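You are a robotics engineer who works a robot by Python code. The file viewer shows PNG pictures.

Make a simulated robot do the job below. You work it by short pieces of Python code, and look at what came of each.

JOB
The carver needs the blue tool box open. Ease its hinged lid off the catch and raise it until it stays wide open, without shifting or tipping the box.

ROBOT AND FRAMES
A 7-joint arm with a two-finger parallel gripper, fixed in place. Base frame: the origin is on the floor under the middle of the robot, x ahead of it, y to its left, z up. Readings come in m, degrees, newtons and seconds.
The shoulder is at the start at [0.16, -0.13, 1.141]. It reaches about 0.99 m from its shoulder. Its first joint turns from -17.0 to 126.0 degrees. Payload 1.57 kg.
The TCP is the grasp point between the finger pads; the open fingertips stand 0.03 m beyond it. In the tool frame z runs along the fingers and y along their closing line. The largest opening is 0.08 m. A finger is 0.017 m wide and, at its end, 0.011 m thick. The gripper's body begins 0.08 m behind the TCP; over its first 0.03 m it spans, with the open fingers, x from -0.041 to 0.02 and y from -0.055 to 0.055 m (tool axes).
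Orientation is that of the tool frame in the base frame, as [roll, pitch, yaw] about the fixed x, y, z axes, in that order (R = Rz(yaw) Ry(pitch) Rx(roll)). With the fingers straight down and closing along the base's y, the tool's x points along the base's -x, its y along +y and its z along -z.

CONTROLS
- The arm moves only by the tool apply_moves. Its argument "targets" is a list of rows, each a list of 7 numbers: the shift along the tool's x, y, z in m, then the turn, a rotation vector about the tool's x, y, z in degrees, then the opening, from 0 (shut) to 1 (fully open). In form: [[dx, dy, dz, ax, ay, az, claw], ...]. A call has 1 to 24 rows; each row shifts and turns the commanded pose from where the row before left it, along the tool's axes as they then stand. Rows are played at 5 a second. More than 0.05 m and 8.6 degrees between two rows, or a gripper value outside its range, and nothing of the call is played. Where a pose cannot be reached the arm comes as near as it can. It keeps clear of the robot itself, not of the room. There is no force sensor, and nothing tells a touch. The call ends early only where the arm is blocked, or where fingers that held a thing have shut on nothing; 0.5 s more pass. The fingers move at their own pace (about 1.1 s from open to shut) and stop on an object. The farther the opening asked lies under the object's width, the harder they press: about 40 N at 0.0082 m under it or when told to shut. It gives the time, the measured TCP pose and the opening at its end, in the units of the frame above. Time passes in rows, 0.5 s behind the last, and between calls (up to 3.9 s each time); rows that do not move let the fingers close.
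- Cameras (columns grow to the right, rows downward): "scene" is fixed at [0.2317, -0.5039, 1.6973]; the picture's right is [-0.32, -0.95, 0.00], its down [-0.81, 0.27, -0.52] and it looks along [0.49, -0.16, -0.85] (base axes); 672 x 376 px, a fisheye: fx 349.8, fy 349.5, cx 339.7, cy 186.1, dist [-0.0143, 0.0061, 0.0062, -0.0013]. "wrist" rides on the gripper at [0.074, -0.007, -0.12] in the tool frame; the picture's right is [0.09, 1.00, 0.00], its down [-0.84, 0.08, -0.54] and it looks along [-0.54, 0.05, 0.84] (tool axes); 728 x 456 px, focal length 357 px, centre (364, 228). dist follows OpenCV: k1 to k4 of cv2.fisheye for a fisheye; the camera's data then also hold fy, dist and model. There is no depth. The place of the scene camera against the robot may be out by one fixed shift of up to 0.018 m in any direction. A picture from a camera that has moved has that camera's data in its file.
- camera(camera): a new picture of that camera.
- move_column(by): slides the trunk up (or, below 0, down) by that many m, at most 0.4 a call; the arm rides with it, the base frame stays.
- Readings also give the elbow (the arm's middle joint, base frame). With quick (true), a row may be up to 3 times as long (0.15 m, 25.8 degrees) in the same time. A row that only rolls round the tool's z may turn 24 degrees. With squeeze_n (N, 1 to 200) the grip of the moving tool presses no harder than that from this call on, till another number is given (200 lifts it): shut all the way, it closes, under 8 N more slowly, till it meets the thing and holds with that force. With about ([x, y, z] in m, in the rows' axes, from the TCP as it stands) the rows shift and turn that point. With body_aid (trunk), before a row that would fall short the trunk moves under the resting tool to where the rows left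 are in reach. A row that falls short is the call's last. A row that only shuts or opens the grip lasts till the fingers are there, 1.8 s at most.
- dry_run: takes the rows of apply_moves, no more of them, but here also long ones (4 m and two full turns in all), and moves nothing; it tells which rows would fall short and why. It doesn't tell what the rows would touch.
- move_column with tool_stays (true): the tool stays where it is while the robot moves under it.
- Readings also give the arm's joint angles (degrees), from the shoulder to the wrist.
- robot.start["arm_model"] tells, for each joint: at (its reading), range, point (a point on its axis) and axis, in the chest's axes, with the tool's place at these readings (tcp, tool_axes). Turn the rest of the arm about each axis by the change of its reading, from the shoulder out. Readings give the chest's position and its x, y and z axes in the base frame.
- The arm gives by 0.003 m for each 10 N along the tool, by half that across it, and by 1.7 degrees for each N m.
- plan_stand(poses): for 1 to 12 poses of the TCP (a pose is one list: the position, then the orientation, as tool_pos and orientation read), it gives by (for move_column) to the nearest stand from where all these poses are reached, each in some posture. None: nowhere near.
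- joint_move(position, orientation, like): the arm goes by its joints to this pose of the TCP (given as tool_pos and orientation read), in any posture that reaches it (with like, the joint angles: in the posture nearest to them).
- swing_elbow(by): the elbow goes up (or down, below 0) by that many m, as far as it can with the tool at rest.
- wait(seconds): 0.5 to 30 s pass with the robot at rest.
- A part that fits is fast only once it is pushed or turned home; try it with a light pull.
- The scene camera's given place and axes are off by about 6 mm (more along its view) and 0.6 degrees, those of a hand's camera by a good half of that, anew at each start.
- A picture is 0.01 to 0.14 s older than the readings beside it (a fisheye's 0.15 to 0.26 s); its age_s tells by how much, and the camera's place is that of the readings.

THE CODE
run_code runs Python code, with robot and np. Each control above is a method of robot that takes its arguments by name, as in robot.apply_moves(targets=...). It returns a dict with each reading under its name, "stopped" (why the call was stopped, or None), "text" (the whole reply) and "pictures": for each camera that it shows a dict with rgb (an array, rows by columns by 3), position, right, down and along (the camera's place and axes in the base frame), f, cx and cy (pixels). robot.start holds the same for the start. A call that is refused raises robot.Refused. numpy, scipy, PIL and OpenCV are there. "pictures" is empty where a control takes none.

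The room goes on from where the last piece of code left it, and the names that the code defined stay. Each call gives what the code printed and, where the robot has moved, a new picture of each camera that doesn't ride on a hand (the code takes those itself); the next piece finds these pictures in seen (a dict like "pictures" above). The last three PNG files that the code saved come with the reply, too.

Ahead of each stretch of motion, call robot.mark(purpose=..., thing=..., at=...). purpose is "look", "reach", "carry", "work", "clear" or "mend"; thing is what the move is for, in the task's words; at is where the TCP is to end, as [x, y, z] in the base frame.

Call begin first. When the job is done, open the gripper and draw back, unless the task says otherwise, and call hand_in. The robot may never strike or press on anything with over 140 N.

Request:
begin()

```text
The code runs in /workdir/runs/start0.
time: 0.0
tool_pos: [0.433, -0.022, 1.3277]
orientation: [-179.9, -0.1, 180.0]
gripper_width: 0.08
joint angles: [3.9, -16.0, 18.9, 108.9, 5.1, 86.3, 14.0]
elbow: [0.0854, -0.1123, 1.5353]
trunk travel left (down, up): [-0.716, 0.074]
chest position: [0.1613, 0.0, 1.1391]
chest axes: [[1.0, -0.0004, -0.0003], [0.0004, 1.0, -0.0003], [0.0003, 0.0003, 1.0]]
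at 0 s; pictures: scene
```

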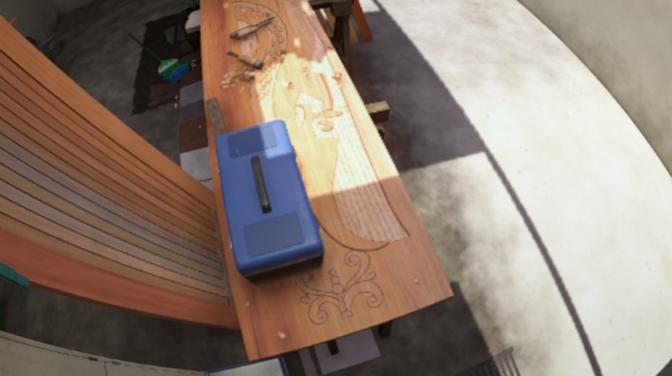

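```python
from PIL import Image
import cv2
print({k:v for k,v in robot.start.items() if k not in ('pictures',)})
s=robot.camera(camera='scene'); w=robot.camera(camera='wrist')
ps=s['pictures']['scene']; pw=w['pictures']['wrist']
for p in (ps,pw): print({k:v for k,v in p.items() if k!='rgb'})
Image.fromarray(ps['rgb']).resize((1344,752),Image.LANCZOS).save('s.png')
Image.fromarray(ps['rgb'][90:310,180:360]).resize((900,1100),Image.LANCZOS).save('sz.png')
Image.fromarray(pw['rgb']).resize((1456,912),Image.LANCZOS).save('w.png')
```

```text
{'stopped': None, 'text': 'time: 0.0\ntool_pos: [0.433, -0.022, 1.3277]\norientation: [-179.9, -0.1, 180.0]\ngripper_width: 0.08\njoint angles: [3.9, -16.0, 18.9, 108.9, 5.1, 86.3, 14.0]\nelbow: [0.0854, -0.1123, 1.5353]\ntrunk travel left (down, up): [-0.716, 0.074]\nchest position: [0.1613, 0.0, 1.1391]\nchest axes: [[1.0, -0.0004, -0.0003], [0.0004, 1.0, -0.0003], [0.0003, 0.0003, 1.0]]', 'time': 0.0, 'tool_pos': [0.433, -0.022, 1.3277], 'orientation': [-179.9, -0.1, 180.0], 'gripper_width': 0.08, 'joint angles': [3.9, -16.0, 18.9, 108.9, 5.1, 86.3, 14.0], 'elbow': [0.0854, -0.1123, 1.5353], 'trunk travel left (down, up)': [-0.716, 0.074], 'chest position': [0.1613, 0.0, 1.1391], 'chest axes': [[1.0, -0.0004, -0.0003], [0.0004, 1.0, -0.0003], [0.0003, 0.0003, 1.0]], 'arm_model': {'at': [3.88, -15.96, 18.92, 108.9, 5.13, 86.26, 14.03], 'range': [[-15.0, 124.0], [-18.0, 155.0], [-147.0, 147.0], [2.0, 147.0], [-164.0, 164.0], [-115.0, 115.0], [-172.0, 172.0]], 'point': [[-0.0003, -0.1303, -0.0996], [-0.0003, -0.1303, 0.0004], [-0.0335, -0.1281, 0.1166], [-0.0746, -0.1127, 0.3978], [0.0376, -0.0811, 0.4292], [0.2728, -0.0223, 0.4134], [0.2728, -0.0223, 0.3434]], 'axis': [[0.0003, 0.0003, -1.0], [0.0677, 0.9977, 0.0003], [-0.2746, 0.0184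, 0.9614], [-0.247, 0.9649, -0.089], [0.9681, 0.2418, -0.065], [-0.2423, 0.9702, 0.0003], [0.0002, 0.0003, -1.0]], 'slides': [False, False, False, False, False, False, False], 'tcp': [0.2728, -0.0223, 0.1884], 'tool_axes': [[-1.0, 0.0002, -0.0002], [0.0002, 1.0, 0.0003], [0.0002, 0.0003, -1.0]]}}
{'position': array([ 0.2317, -0.5039,  1.6973]), 'right': array([-0.315 , -0.9491,  0.    ]), 'down': array([-0.8114,  0.2693, -0.5188]), 'along': array([ 0.4923, -0.1634, -0.8549]), 'f': 349.8, 'cx': 339.7, 'cy': 186.1, 'fy': 349.5, 'dist': array([-0.0143,  0.0061,  0.0062, -0.0013]), 'model': 'fisheye', 'age_s': 0.209}
{'position': array([ 0.3602, -0.0284,  1.4493]), 'right': array([-0.0907,  0.9959, -0.0017]), 'down': array([0.8368, 0.0771, 0.542 ]), 'along': array([ 0.5398,  0.0477, -0.8404]), 'f': 357.4, 'cx': 364.0, 'cy': 228.0, 'age_s': 0.117}
at 0 s; pictures: s.png, sz.png, w.png
```

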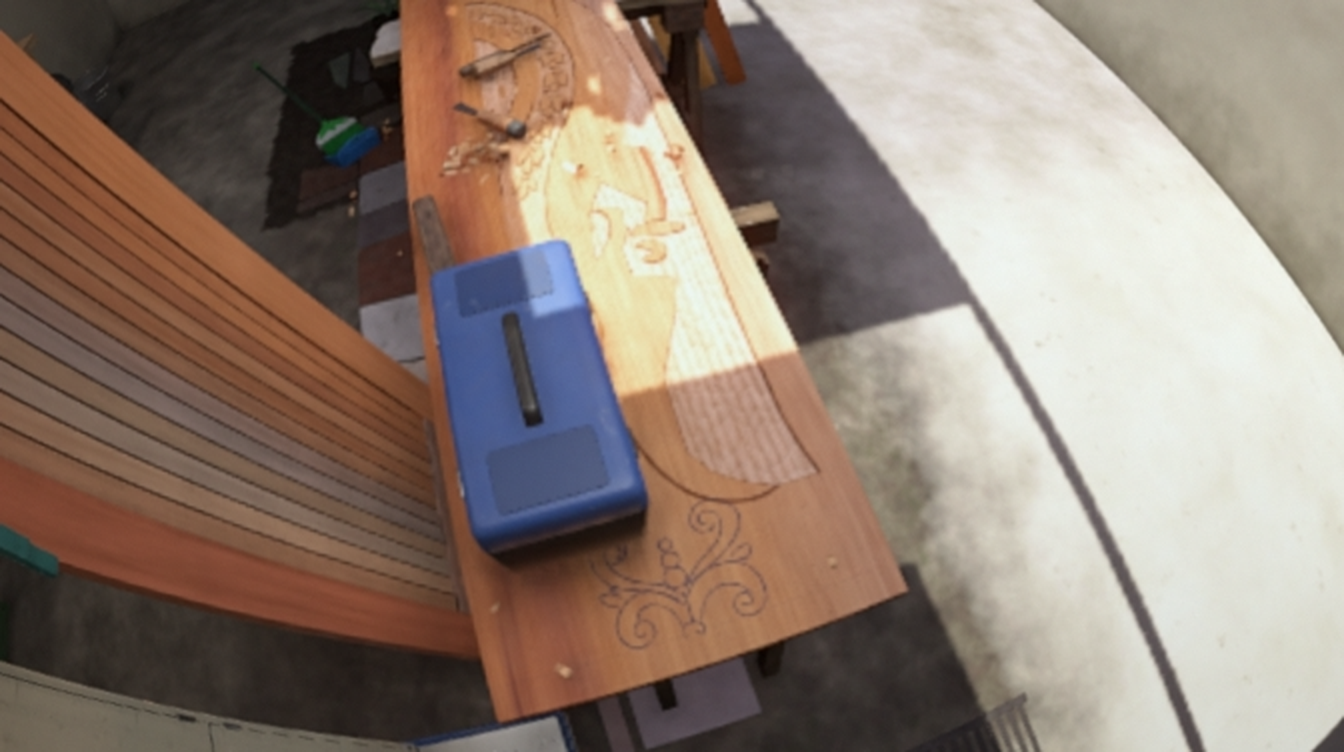

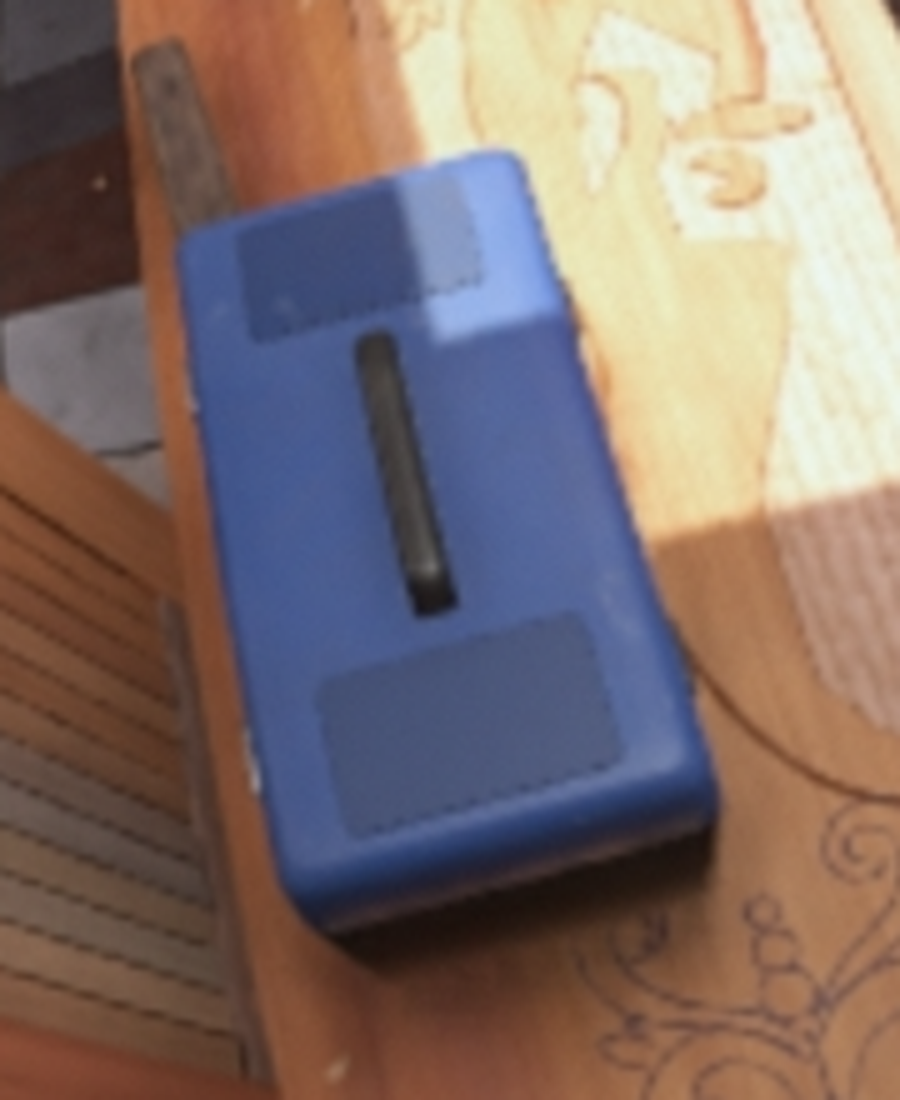

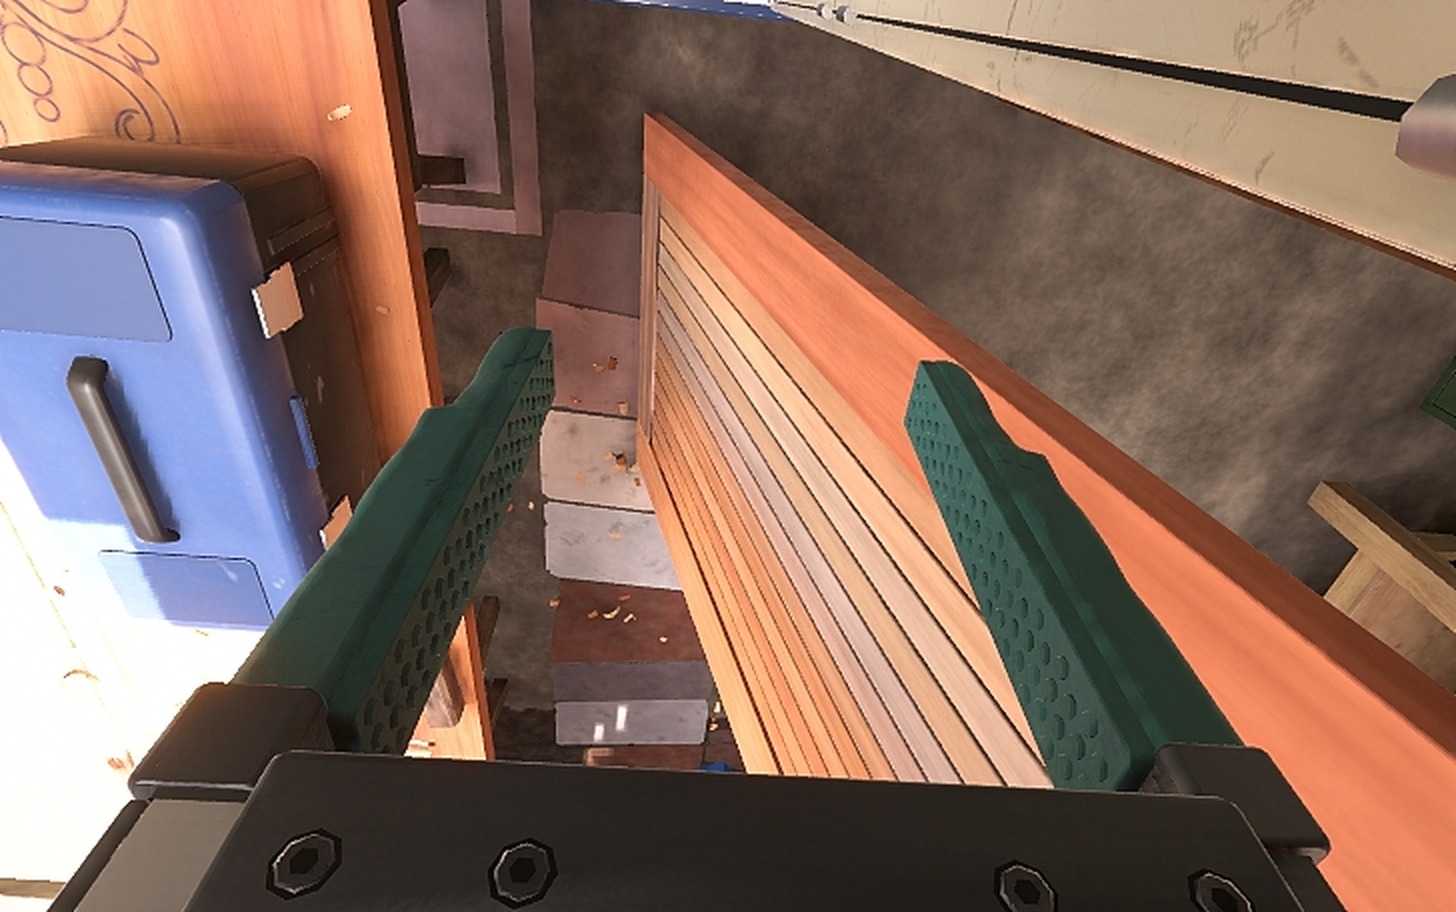

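```python
def crop(p,x0,y0,x1,y1,name,k=6,grid=True):
    im=cv2.resize(p['rgb'][y0:y1,x0:x1],None,fx=k,fy=k,interpolation=cv2.INTER_CUBIC)
    im=np.ascontiguousarray(im)
    if grid:
        st=20 if k<8 else 10
        for x in range((x0//st+1)*st,x1,st):
            X=int((x-x0+.5)*k); cv2.line(im,(X,0),(X,8),(0,255,0),1); cv2.putText(im,str(x),(X-12,20),0,0.4,(0,255,0),1)
        for y in range((y0//st+1)*st,y1,st):
            Y=int((y-y0+.5)*k); cv2.line(im,(0,Y),(8,Y),(0,255,0),1); cv2.putText(im,str(y),(10,Y+4),0,0.4,(0,255,0),1)
    Image.fromarray(im).save(name)
crop(pw,0,60,220,200,'a.png',6)
crop(pw,0,170,220,330,'b.png',6)
crop(ps,200,110,335,290,'c.png',7)
```

```text
at 0 s; pictures: a.png, b.png, c.png
```

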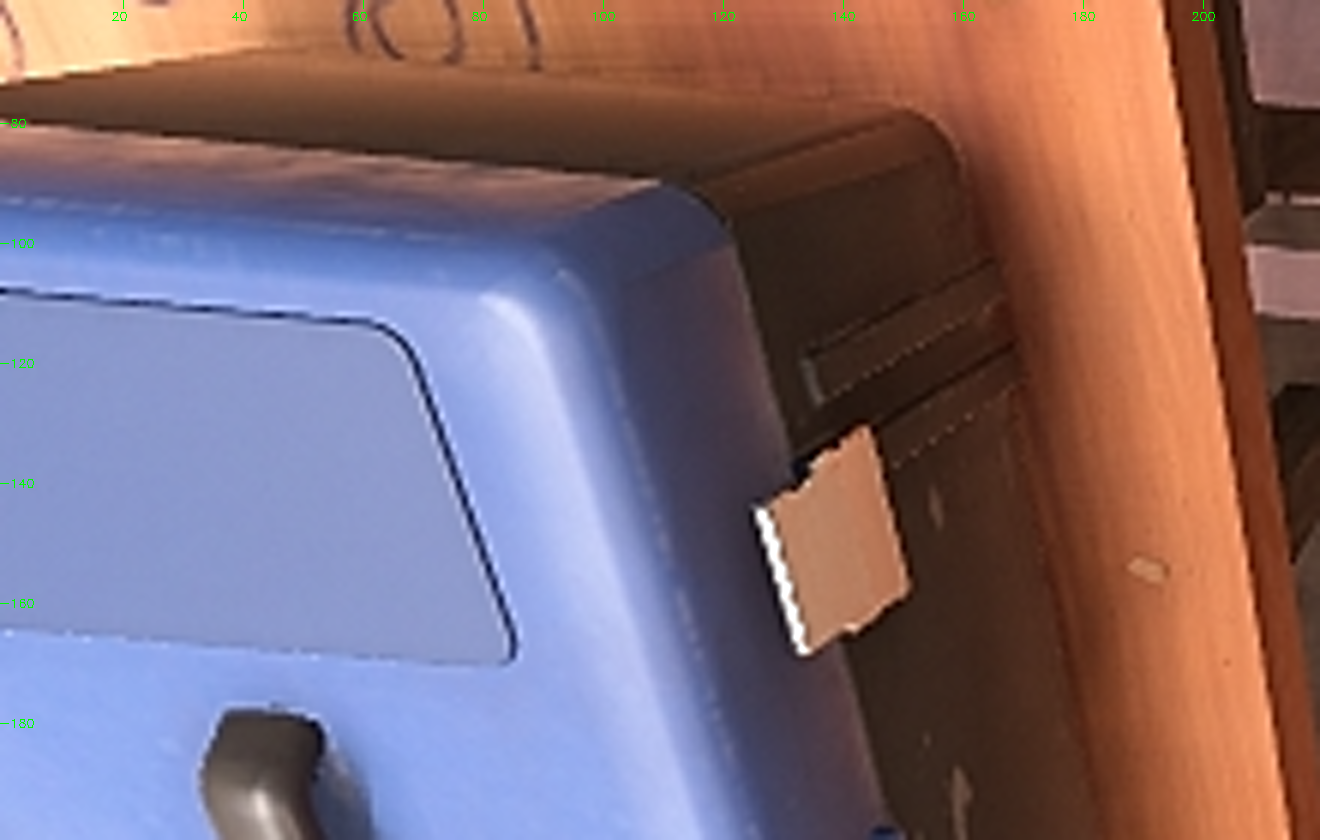

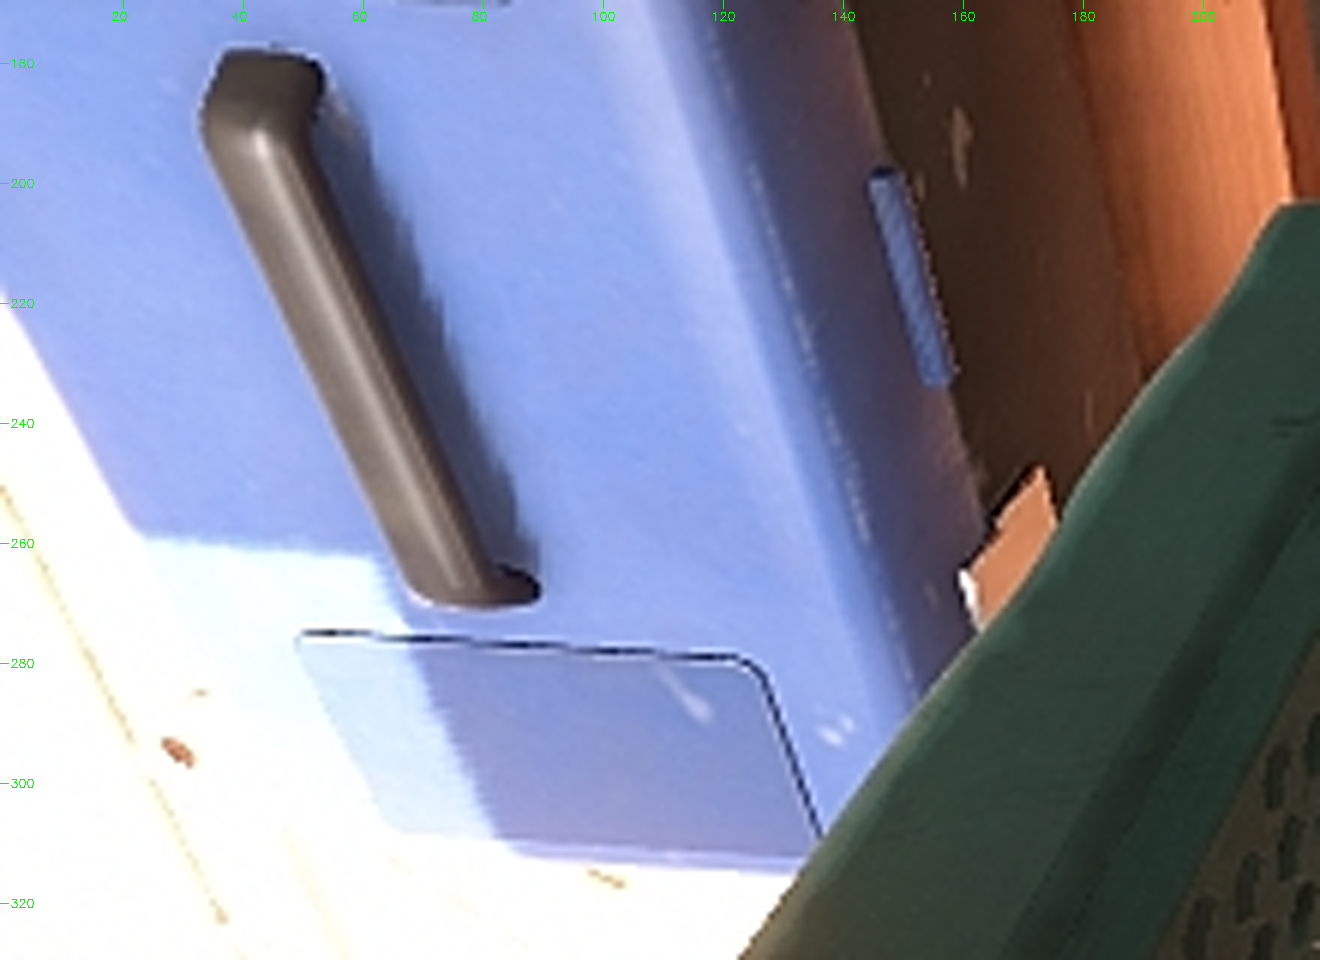

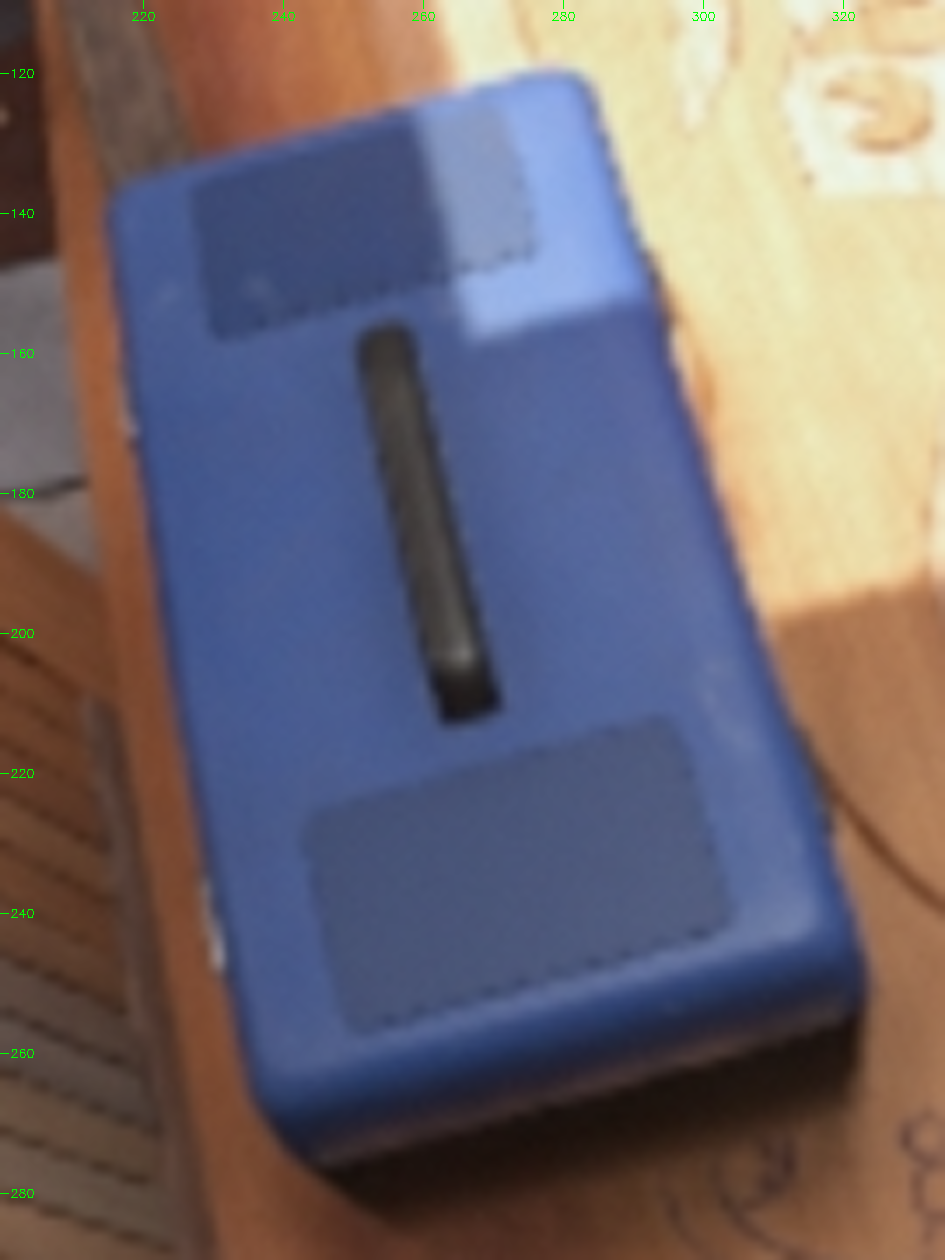

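```python
def ray(p,u,v):
    if p.get('model')=='fisheye':
        K=np.array([[p['f'],0,p['cx']],[0,p['fy'],p['cy']],[0,0,1.]])
        x,y=cv2.fisheye.undistortPoints(np.array([[[u,v]]],float),K,np.array(p['dist']))[0,0]
    else:
        x,y=(u-p['cx'])/p['f'],(v-p['cy'])/p['f']
    d=x*np.array(p['right'])+y*np.array(p['down'])+np.array(p['along'])
    return np.array(p['position']),d/np.linalg.norm(d)
def proj(p,X):
    X=np.atleast_2d(X)-p['position']
    c=np.stack([X@p['right'],X@p['down'],X@p['along']],1)
    if p.get('model')=='fisheye':
        r=np.hypot(c[:,0],c[:,1]); th=np.arctan2(r,c[:,2]); k=p['dist']
        td=th*(1+k[0]*th**2+k[1]*th**4+k[2]*th**6+k[3]*th**8)
        return np.stack([p['cx']+p['f']*td*c[:,0]/r,p['cy']+p['fy']*td*c[:,1]/r],1)
    return np.stack([p['cx']+p['f']*c[:,0]/c[:,2],p['cy']+p['f']*c[:,1]/c[:,2]],1)
def tri(*obs):
    A=np.zeros((3,3));b=np.zeros(3);rs=[]
    for p,u,v in obs:
        o,d=ray(p,u,v);M=np.eye(3)-np.outer(d,d);A+=M;b+=M@o;rs.append((o,M))
    X=np.linalg.solve(A,b)
    return X.round(4),[round(float(np.linalg.norm(M@(X-o))),4) for o,M in rs]
def onp(p,u,v,val,ax=2):
    o,d=ray(p,u,v);return (o+d*(val-o[ax])/d[ax]).round(4)
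C={'np+x+y':((85.5,170),(242.5,225.5)),'np-x+y':((66,113.5),(249.5,258)),'fp-x+y':((125.5,279.5),(230,158.5)),'fp-x-y':((49,275),(277,146)),'scr':((116,287),(236.5,151)),'sh1':((170,56),(281.5,335.5)),'sh2':((191,155),(247,304.5)),
'hn':((41,191),(264.5,204)),'hf':((73,268),(254.5,157)),'latch':((126,144),(231,248))}
for k,(a,b) in C.items(): print(k,tri((pw,*a),(ps,*b)))
```

```text
np+x+y (array([ 0.6011, -0.3962,  0.9921]), [0.006, 0.006])
np-x+y (array([ 0.5218, -0.3952,  0.9913]), [0.0043, 0.0043])
fp-x+y (array([ 0.803 , -0.3971,  0.9883]), [0.0046, 0.0046])
fp-x-y (array([ 0.8038, -0.5238,  0.9871]), [0.003, 0.003])
scr (array([ 0.8213, -0.4176,  0.9887]), [0.0043, 0.0043])
sh1 (array([ 0.4377, -0.3832,  0.7067]), [0.0476, 0.0476])
sh2 (array([ 0.541 , -0.318 ,  0.8503]), [0.075, 0.075])
hn (array([ 0.6326, -0.4584,  1.0048]), [0.0057, 0.0057])
hf (array([ 0.7711, -0.4617,  1.0052]), [0.0055, 0.0055])
latch (array([ 0.5712, -0.3522,  0.9579]), [0.0054, 0.0054])
at 0 s; pictures: none, as the robot has not moved
```

```python
crop(pw,0,0,280,130,'a.png',5)
crop(ps,200,230,420,376,'b.png',6)
crop(ps,0,0,260,376,'c.png',3)
for n,(u,v) in {'tab0':(146,198),'tab0o':(150,198),'tab1':(154,233),'tab1o':(158.5,232),'seam':(122,101),'seam2':(146,195),'bot':(160,88),'bot2':(189,230)}.items():
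    print(n,[onp(pw,u,v,y,1) for y in (-0.345,-0.355,-0.365)])
for n,(u,v) in {'doorb0':(322,57),'doorb1':(319,228)}.items(): print(n,[onp(pw,u,v,z) for z in (0,0.1,0.2)])
```

```text
tab0 [array([ 0.6537, -0.345 ,  0.9545]), array([ 0.663 , -0.355 ,  0.9389]), array([ 0.6722, -0.365 ,  0.9233])]
tab0o [array([ 0.659 , -0.345 ,  0.9446]), array([ 0.6684, -0.355 ,  0.9287]), array([ 0.6779, -0.365 ,  0.9127])]
tab1 [array([ 0.7172, -0.345 ,  0.9583]), array([ 0.7285, -0.355 ,  0.9428]), array([ 0.7397, -0.365 ,  0.9273])]
tab1o [array([ 0.7235, -0.345 ,  0.9459]), array([ 0.7349, -0.355 ,  0.9299]), array([ 0.7464, -0.365 ,  0.914 ])]
seam [array([ 0.5073, -0.345 ,  0.9498]), array([ 0.5119, -0.355 ,  0.934 ]), array([ 0.5166, -0.365 ,  0.9183])]
seam2 [array([ 0.6494, -0.345 ,  0.9526]), array([ 0.6586, -0.355 ,  0.9369]), array([ 0.6677, -0.365 ,  0.9212])]
bot [array([ 0.5118, -0.345 ,  0.8449]), array([ 0.5166, -0.355 ,  0.8258]), array([ 0.5214, -0.365 ,  0.8067])]
bot2 [array([ 0.7844, -0.345 ,  0.8467]), array([ 0.7978, -0.355 ,  0.8277]), array([ 0.8112, -0.365 ,  0.8086])]
doorb0 [array([ 0.558 , -0.1684,  0.    ]), array([ 0.5444, -0.1588,  0.1   ]), array([ 0.5307, -0.1491,  0.2   ])]
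doorb1 [array([ 1.311 , -0.1624,  0.    ]), array([ 1.2454, -0.1532,  0.1   ]), array([ 1.1798, -0.1439,  0.2   ])]
at 0 s; pictures: a.png, b.png, c.png
```

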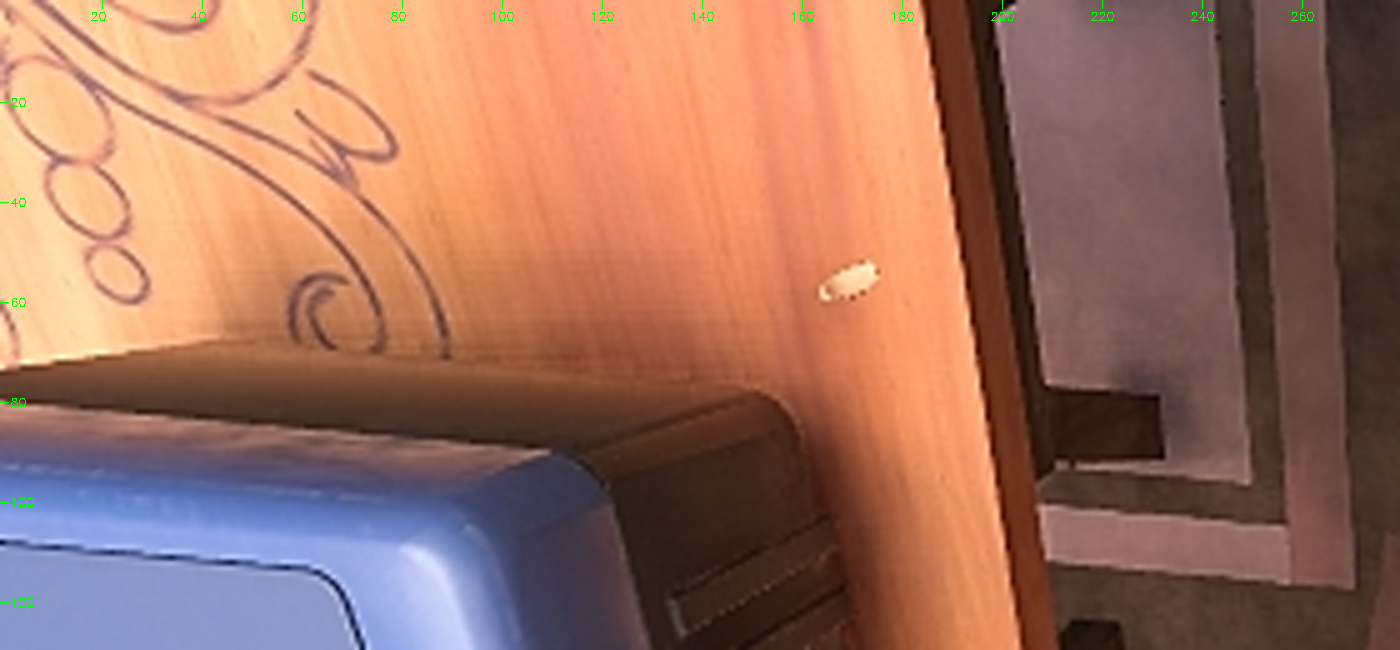

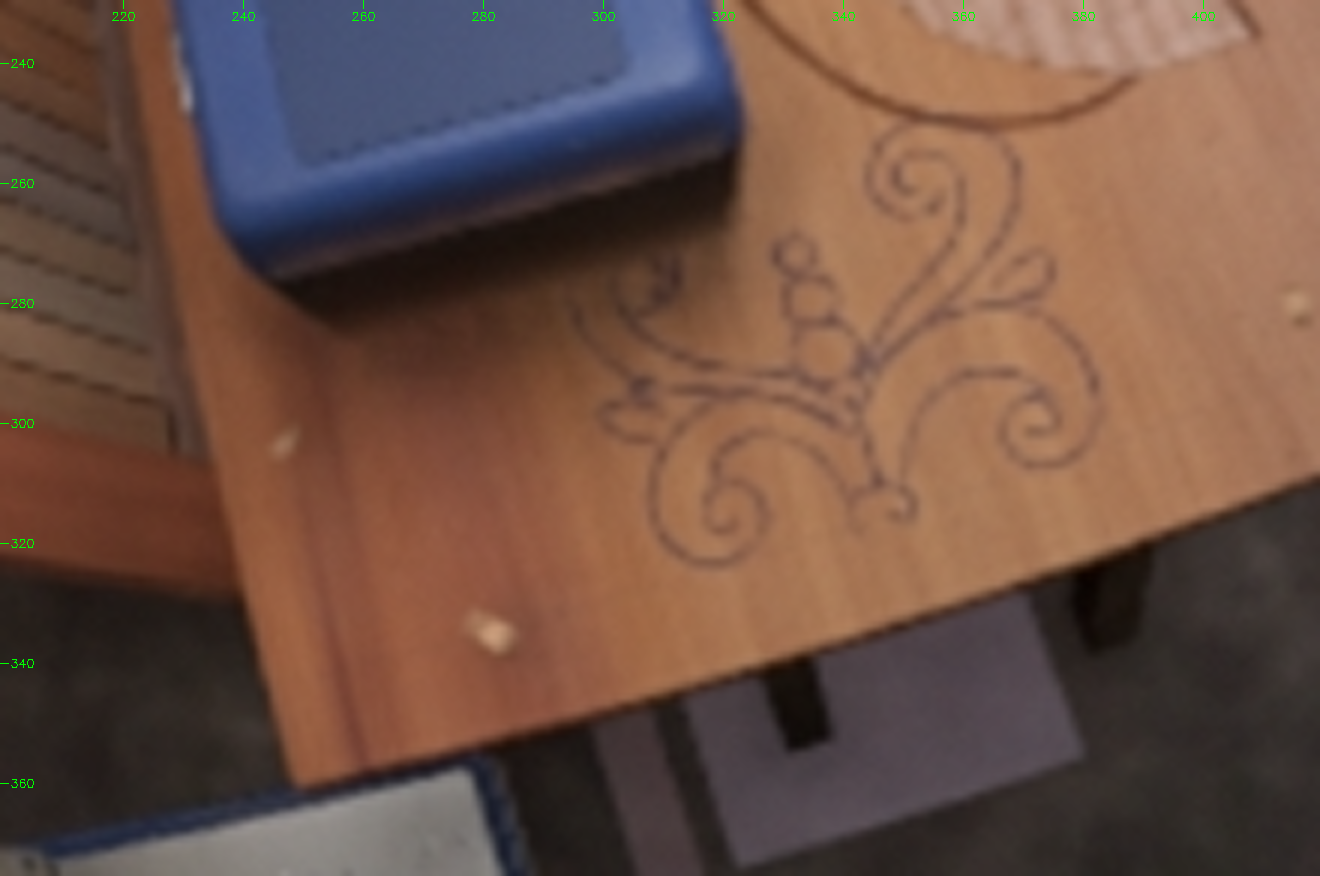

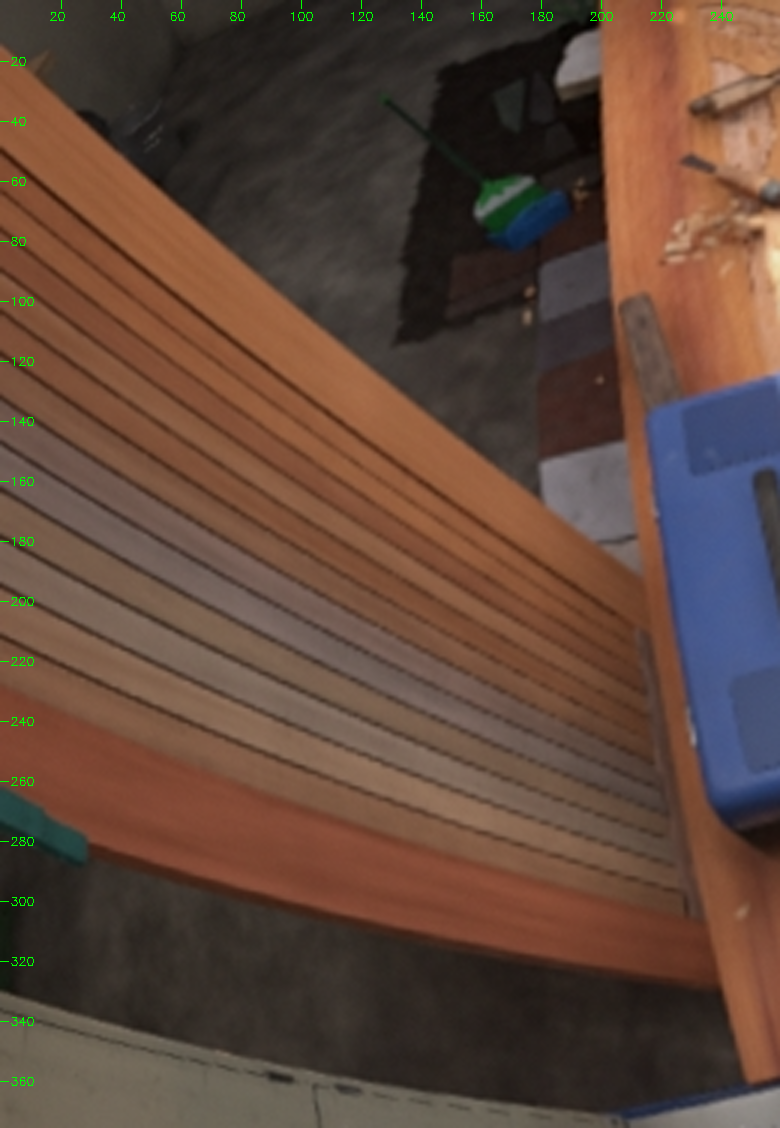

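```python
for k,(a,b) in {'sh':((169,56),(247,303.5)),'c1':((23,54.5),(332,272.5)),'c2':((17,39.5),(334.3,279)),'c3':((11.5,22),(337,288))}.items(): print(k,tri((pw,*a),(ps,*b)))
def line_tri(pA,a0,a1,pB,bs):
    o,d0=ray(pA,*a0);_,d1=ray(pA,*a1);n=np.cross(d0,d1)
    out=[]
    for b in bs:
        o2,d=ray(pB,*b);out.append((o2+d*((o-o2)@n)/(d@n)).round(3))
    return out
print('near edge',line_tri(ps,(33,282),(237,329),pw,[(323,57),(490,190),(728,380)]))
print('inner near',line_tri(ps,(0,228),(228,305),pw,[(329,96),(455,212)]))
print('far edge',line_tri(pw,(319,228),(374,386),ps,[(0,15),(100,102),(213,192)]))
print('bench edge',[onp(pw,*a,0.825) for a in [(185,0),(214,203),(240,370)]])
print('bench',[onp(ps,*a,0.825) for a in [(249,360),(453,296),(400,175),(310,0)]])
print('lid corners',[onp(ps,*a,0.94) for a in [(245,276),(323,253),(316,222),(293,150)]])
print('finger',proj(ps,[0.433,-0.022-0.045,1.3277-0.03]))
```

```text
sh (array([ 0.4711, -0.3335,  0.8218]), [0.0045, 0.0045])
c1 (array([ 0.4905, -0.5694,  0.8167]), [0.0039, 0.0039])
c2 (array([ 0.4701, -0.5693,  0.8179]), [0.0052, 0.0052])
c3 (array([ 0.4457, -0.5684,  0.8163]), [0.0047, 0.0047])
near edge [array([ 0.567, -0.171, -0.07 ]), array([0.584, 0.181, 0.968]), array([0.589, 0.283, 1.275])]
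inner near [array([ 0.687, -0.135,  0.031]), array([0.748, 0.213, 0.749])]
far edge [array([1.343, 0.284, 1.434]), array([1.364, 0.129, 0.902]), array([ 1.352, -0.126,  0.078])]
bench edge [array([ 0.3873, -0.2919,  0.825 ]), array([ 0.7296, -0.2956,  0.825 ]), array([ 1.2637, -0.2955,  0.825 ])]
bench [array([ 0.3306, -0.3026,  0.825 ]), array([ 0.3227, -0.8453,  0.825 ]), array([ 0.714, -0.855,  0.825]), array([ 1.8321, -0.8761,  0.825 ])]
lid corners [array([ 0.5076, -0.3672,  0.94  ]), array([ 0.5092, -0.5556,  0.94  ]), array([ 0.5901, -0.563 ,  0.94  ]), array([ 0.8175, -0.564 ,  0.94  ])]
finger [[ 29.90467992 290.75127289]]
at 0 s; pictures: none, as the robot has not moved
```

```python
from scipy.spatial.transform import Rotation as Rot, Slerp
def Rtool(th,psi):
    th,psi=np.radians([th,psi]);r=np.array([0,np.cos(th),np.sin(th)]);n=np.array([0,-np.sin(th),np.cos(th)])
    z=-r*np.cos(psi)+np.array([1,0,0])*np.sin(psi);y=-n;return np.stack([np.cross(y,z),y,z],1)
def pose(r): return np.array(r['tool_pos']),Rot.from_euler('xyz',r['orientation'],degrees=True).as_matrix()
def rows(cur,poses,claw=1):
    p,R=cur;out=[]
    for i,(q,S) in enumerate(poses):
        c=claw[i] if hasattr(claw,'__len__') else claw
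        out.append([*map(float,R.T@(q-p)),*map(float,Rot.from_matrix(R.T@S).as_rotvec(degrees=True)),float(c)]);p,R=q,S
    return out
H=np.array([0.70,-0.567,0.94])
def lidpose(th,rad,psi,lag=0,off=0,op=0.08,x=None):
    # lower pad's tip at radius rad, height off in the lid frame
    t=np.radians(th);r=np.array([0,np.cos(t),np.sin(t)]);n=np.array([0,-np.sin(t),np.cos(t)])
    tip=H+rad*r+off*n
    if x is not None: tip[0]=x
    R=Rtool(th-lag,psi)
    return tip-R@np.array([0,op/2,0.03]),R
cur=pose(robot.start)
for psi0,psi1 in ((0,0),(10,30),(20,35)):
    P=[(np.array([0.56,-0.13,1.15]),Rtool(45,psi0/2)),lidpose(0,0.29,psi0,off=-0.01),lidpose(0,0.215,psi0,off=-0.01)]+[lidpose(t,0.19,psi0+(psi1-psi0)*min(1,t/90)) for t in range(15,121,15)]+[lidpose(110,0.28,psi1)]
    print(psi0,psi1,robot.dry_run(targets=rows(cur,P))['text'])
    print(robot.plan_stand(poses=[[*map(float,p),*map(float,Rot.from_matrix(R).as_euler('xyz',degrees=True))] for p,R in P])['text'])
```

```text
0 0 would fall short: row 10, 11, 12 (row 10: the arm is stretched; short by 0.058 m and 15.0 degrees; no clear posture reaches the last pose from here; with body_aid the robot looks for a place from which the rows are in reach)
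by: None
10 30 would fall short: row 11, 12 (row 11: the arm is stretched; short by 0.035 m and 9.0 degrees; no clear posture reaches the last pose from here; it does with the tool turned by [-18.0, -16.0, -17.0] degrees about the base axes; with body_aid the robot looks for a place from which the rows are in reach)
by: None
20 35 would fall short: row 11, 12 (row 11: the arm is stretched; short by 0.02 m and 5.0 degrees; no clear posture reaches the last pose from here; it does with the tool turned by [0.0, -28.0, -10.0] degrees about the base axes; with body_aid the robot looks for a place from which the rows are in reach)
by: None
at 0 s; pictures: scene
```

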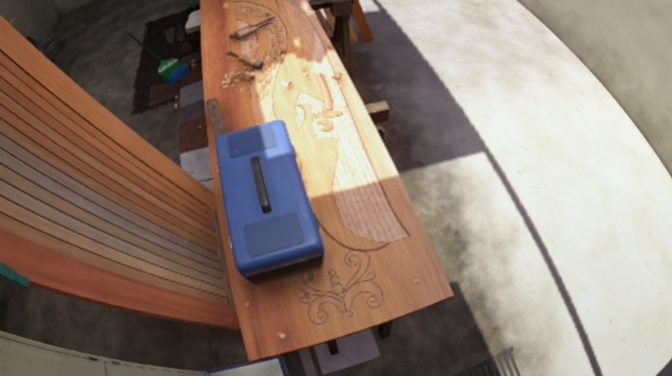

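```python
SH=np.array([0.16,-0.13,1.141])
for psi0,psi1,lag in ((10,35,15),(10,35,25),(10,40,20)):
    P=[(np.array([0.56,-0.13,1.15]),Rtool(45,psi0/2)),lidpose(0,0.29,psi0,off=-0.01,x=.69),lidpose(0,0.215,psi0,off=-0.01,x=.69)]+[lidpose(t,0.17,psi0+(psi1-psi0)*min(1,t/90),lag*min(1,t/105),off=0.01,x=.69) for t in range(15,121,15)]
    p,R=lidpose(110,0.17,psi1,lag,off=0.01,x=.69);P.append((p-0.09*R[:,2],R))
    print(psi0,psi1,lag,[round(float(np.linalg.norm(p-0.225*R[:,2]-SH)),3) for p,R in P]);print(robot.dry_run(targets=rows(cur,P))['text'])
```

```text
10 35 15 [0.445, 0.525, 0.516, 0.473, 0.461, 0.474, 0.509, 0.557, 0.611, 0.676, 0.744, 0.699]
every row is in reach
10 35 25 [0.445, 0.525, 0.516, 0.473, 0.459, 0.467, 0.496, 0.538, 0.588, 0.649, 0.718, 0.662]
every row is in reach
10 40 20 [0.445, 0.525, 0.516, 0.469, 0.453, 0.462, 0.492, 0.536, 0.587, 0.65, 0.718, 0.663]
every row is in reach
at 0 s; pictures: scene
```

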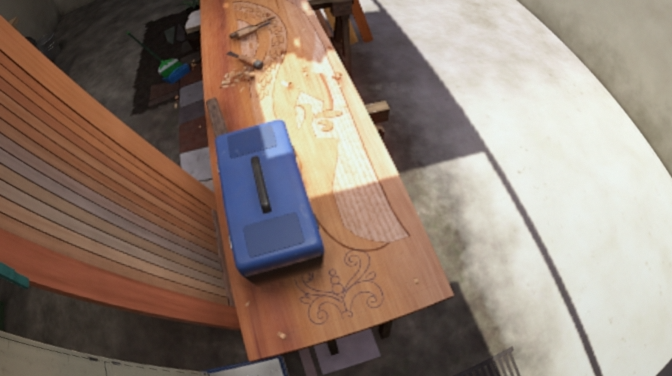

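```python
p0,R0=cur
p1=np.array([0.695,-0.275,0.965]);R1=Rtool(0,0)
pc=np.array([0.67,-0.2,1.0])
sl=Slerp([0,1],Rot.from_matrix([R0,R1]))
def path(s): return ((1-s)**2*p0+2*s*(1-s)*pc+s*s*p1)
ss=np.linspace(0,1,400);L=np.r_[0,np.cumsum(np.linalg.norm(np.diff([path(s) for s in ss],axis=0),axis=1))];L/=L[-1]
def app(u): return path(np.interp(u,L,ss)),sl(min(1,u/0.92)).as_matrix()
U=[0.03,0.09,0.16,0.24,0.32,0.40,0.48,0.56,0.64,0.70,0.74]
T=rows(cur,[app(u) for u in U])
print(robot.dry_run(targets=rows(cur,[app(u) for u in U+[0.8,0.87,0.94,1]]))['text'])
robot.mark(purpose='reach',thing='the lid of the blue tool box',at=[0.695,-0.275,0.965])
r=robot.apply_moves(targets=T);print(r['text']);cmd=app(U[-1])
w1=robot.camera(camera='wrist')['pictures']['wrist']
Image.fromarray(w1['rgb']).resize((1456,912),Image.LANCZOS).save('w.png')
```

```text
every row is in reach
time: 2.7
tool_pos: [0.6348, -0.1927, 1.0508]
orientation: [-107.6, 0.1, 179.9]
gripper_width: 0.08
joint angles: [-4.0, 43.0, 17.9, 110.3, -72.5, 92.3, 66.9]
elbow: [0.4632, -0.0968, 1.4102]
joints allow a turn about the tool's z of: [100.0, -240.0]
trunk travel left (down, up): [-0.716, 0.074]
chest position: [0.1616, 0.0001, 1.1392]
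chest axes: [[1.0, 0.0, -0.0005], [0.0, 1.0, -0.0003], [0.0005, 0.0003, 1.0]]
at 3 s; pictures: scene, w.png
```

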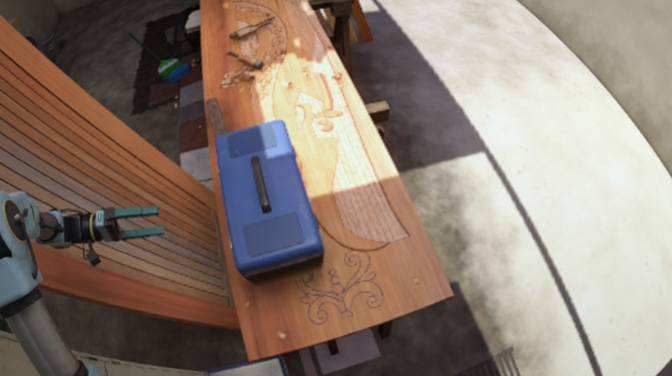

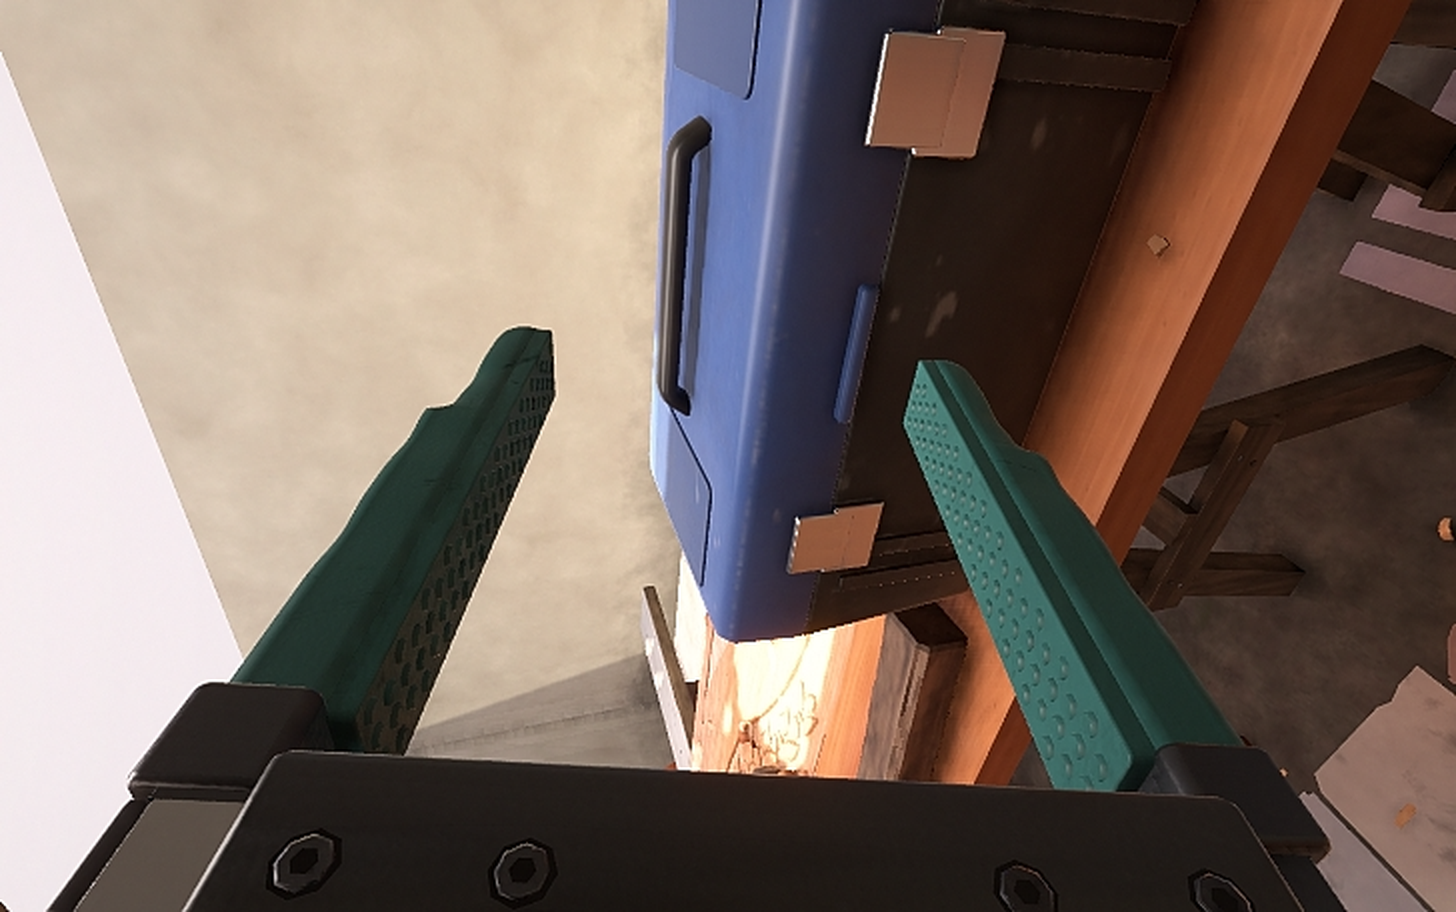

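```python
P=[app(u) for u in (0.79,0.86,0.92,0.97,1)]
r=robot.apply_moves(targets=rows(cmd,P));print(r['text']);cmd=P[-1]
w2=robot.camera(camera='wrist')['pictures']['wrist']
Image.fromarray(w2['rgb']).resize((1456,912),Image.LANCZOS).save('w.png')
crop(w1,380,0,520,150,'a.png',7)
crop(w1,370,130,510,300,'b.png',7)
```

```text
time: 4.8
tool_pos: [0.6963, -0.2768, 0.9667]
orientation: [-90.2, -0.1, -179.8]
gripper_width: 0.08
joint angles: [-4.0, 63.5, 6.0, 96.0, -85.7, 97.0, 69.9]
elbow: [0.5377, -0.0995, 1.285]
joints allow a turn about the tool's z of: [100.0, -240.0]
trunk travel left (down, up): [-0.716, 0.074]
chest position: [0.1605, 0.0007, 1.1401]
chest axes: [[1.0, -0.0001, -0.0007], [0.0001, 1.0, -0.0002], [0.0007, 0.0002, 1.0]]
at 5 s; pictures: scene, w.png, a.png, b.png
```

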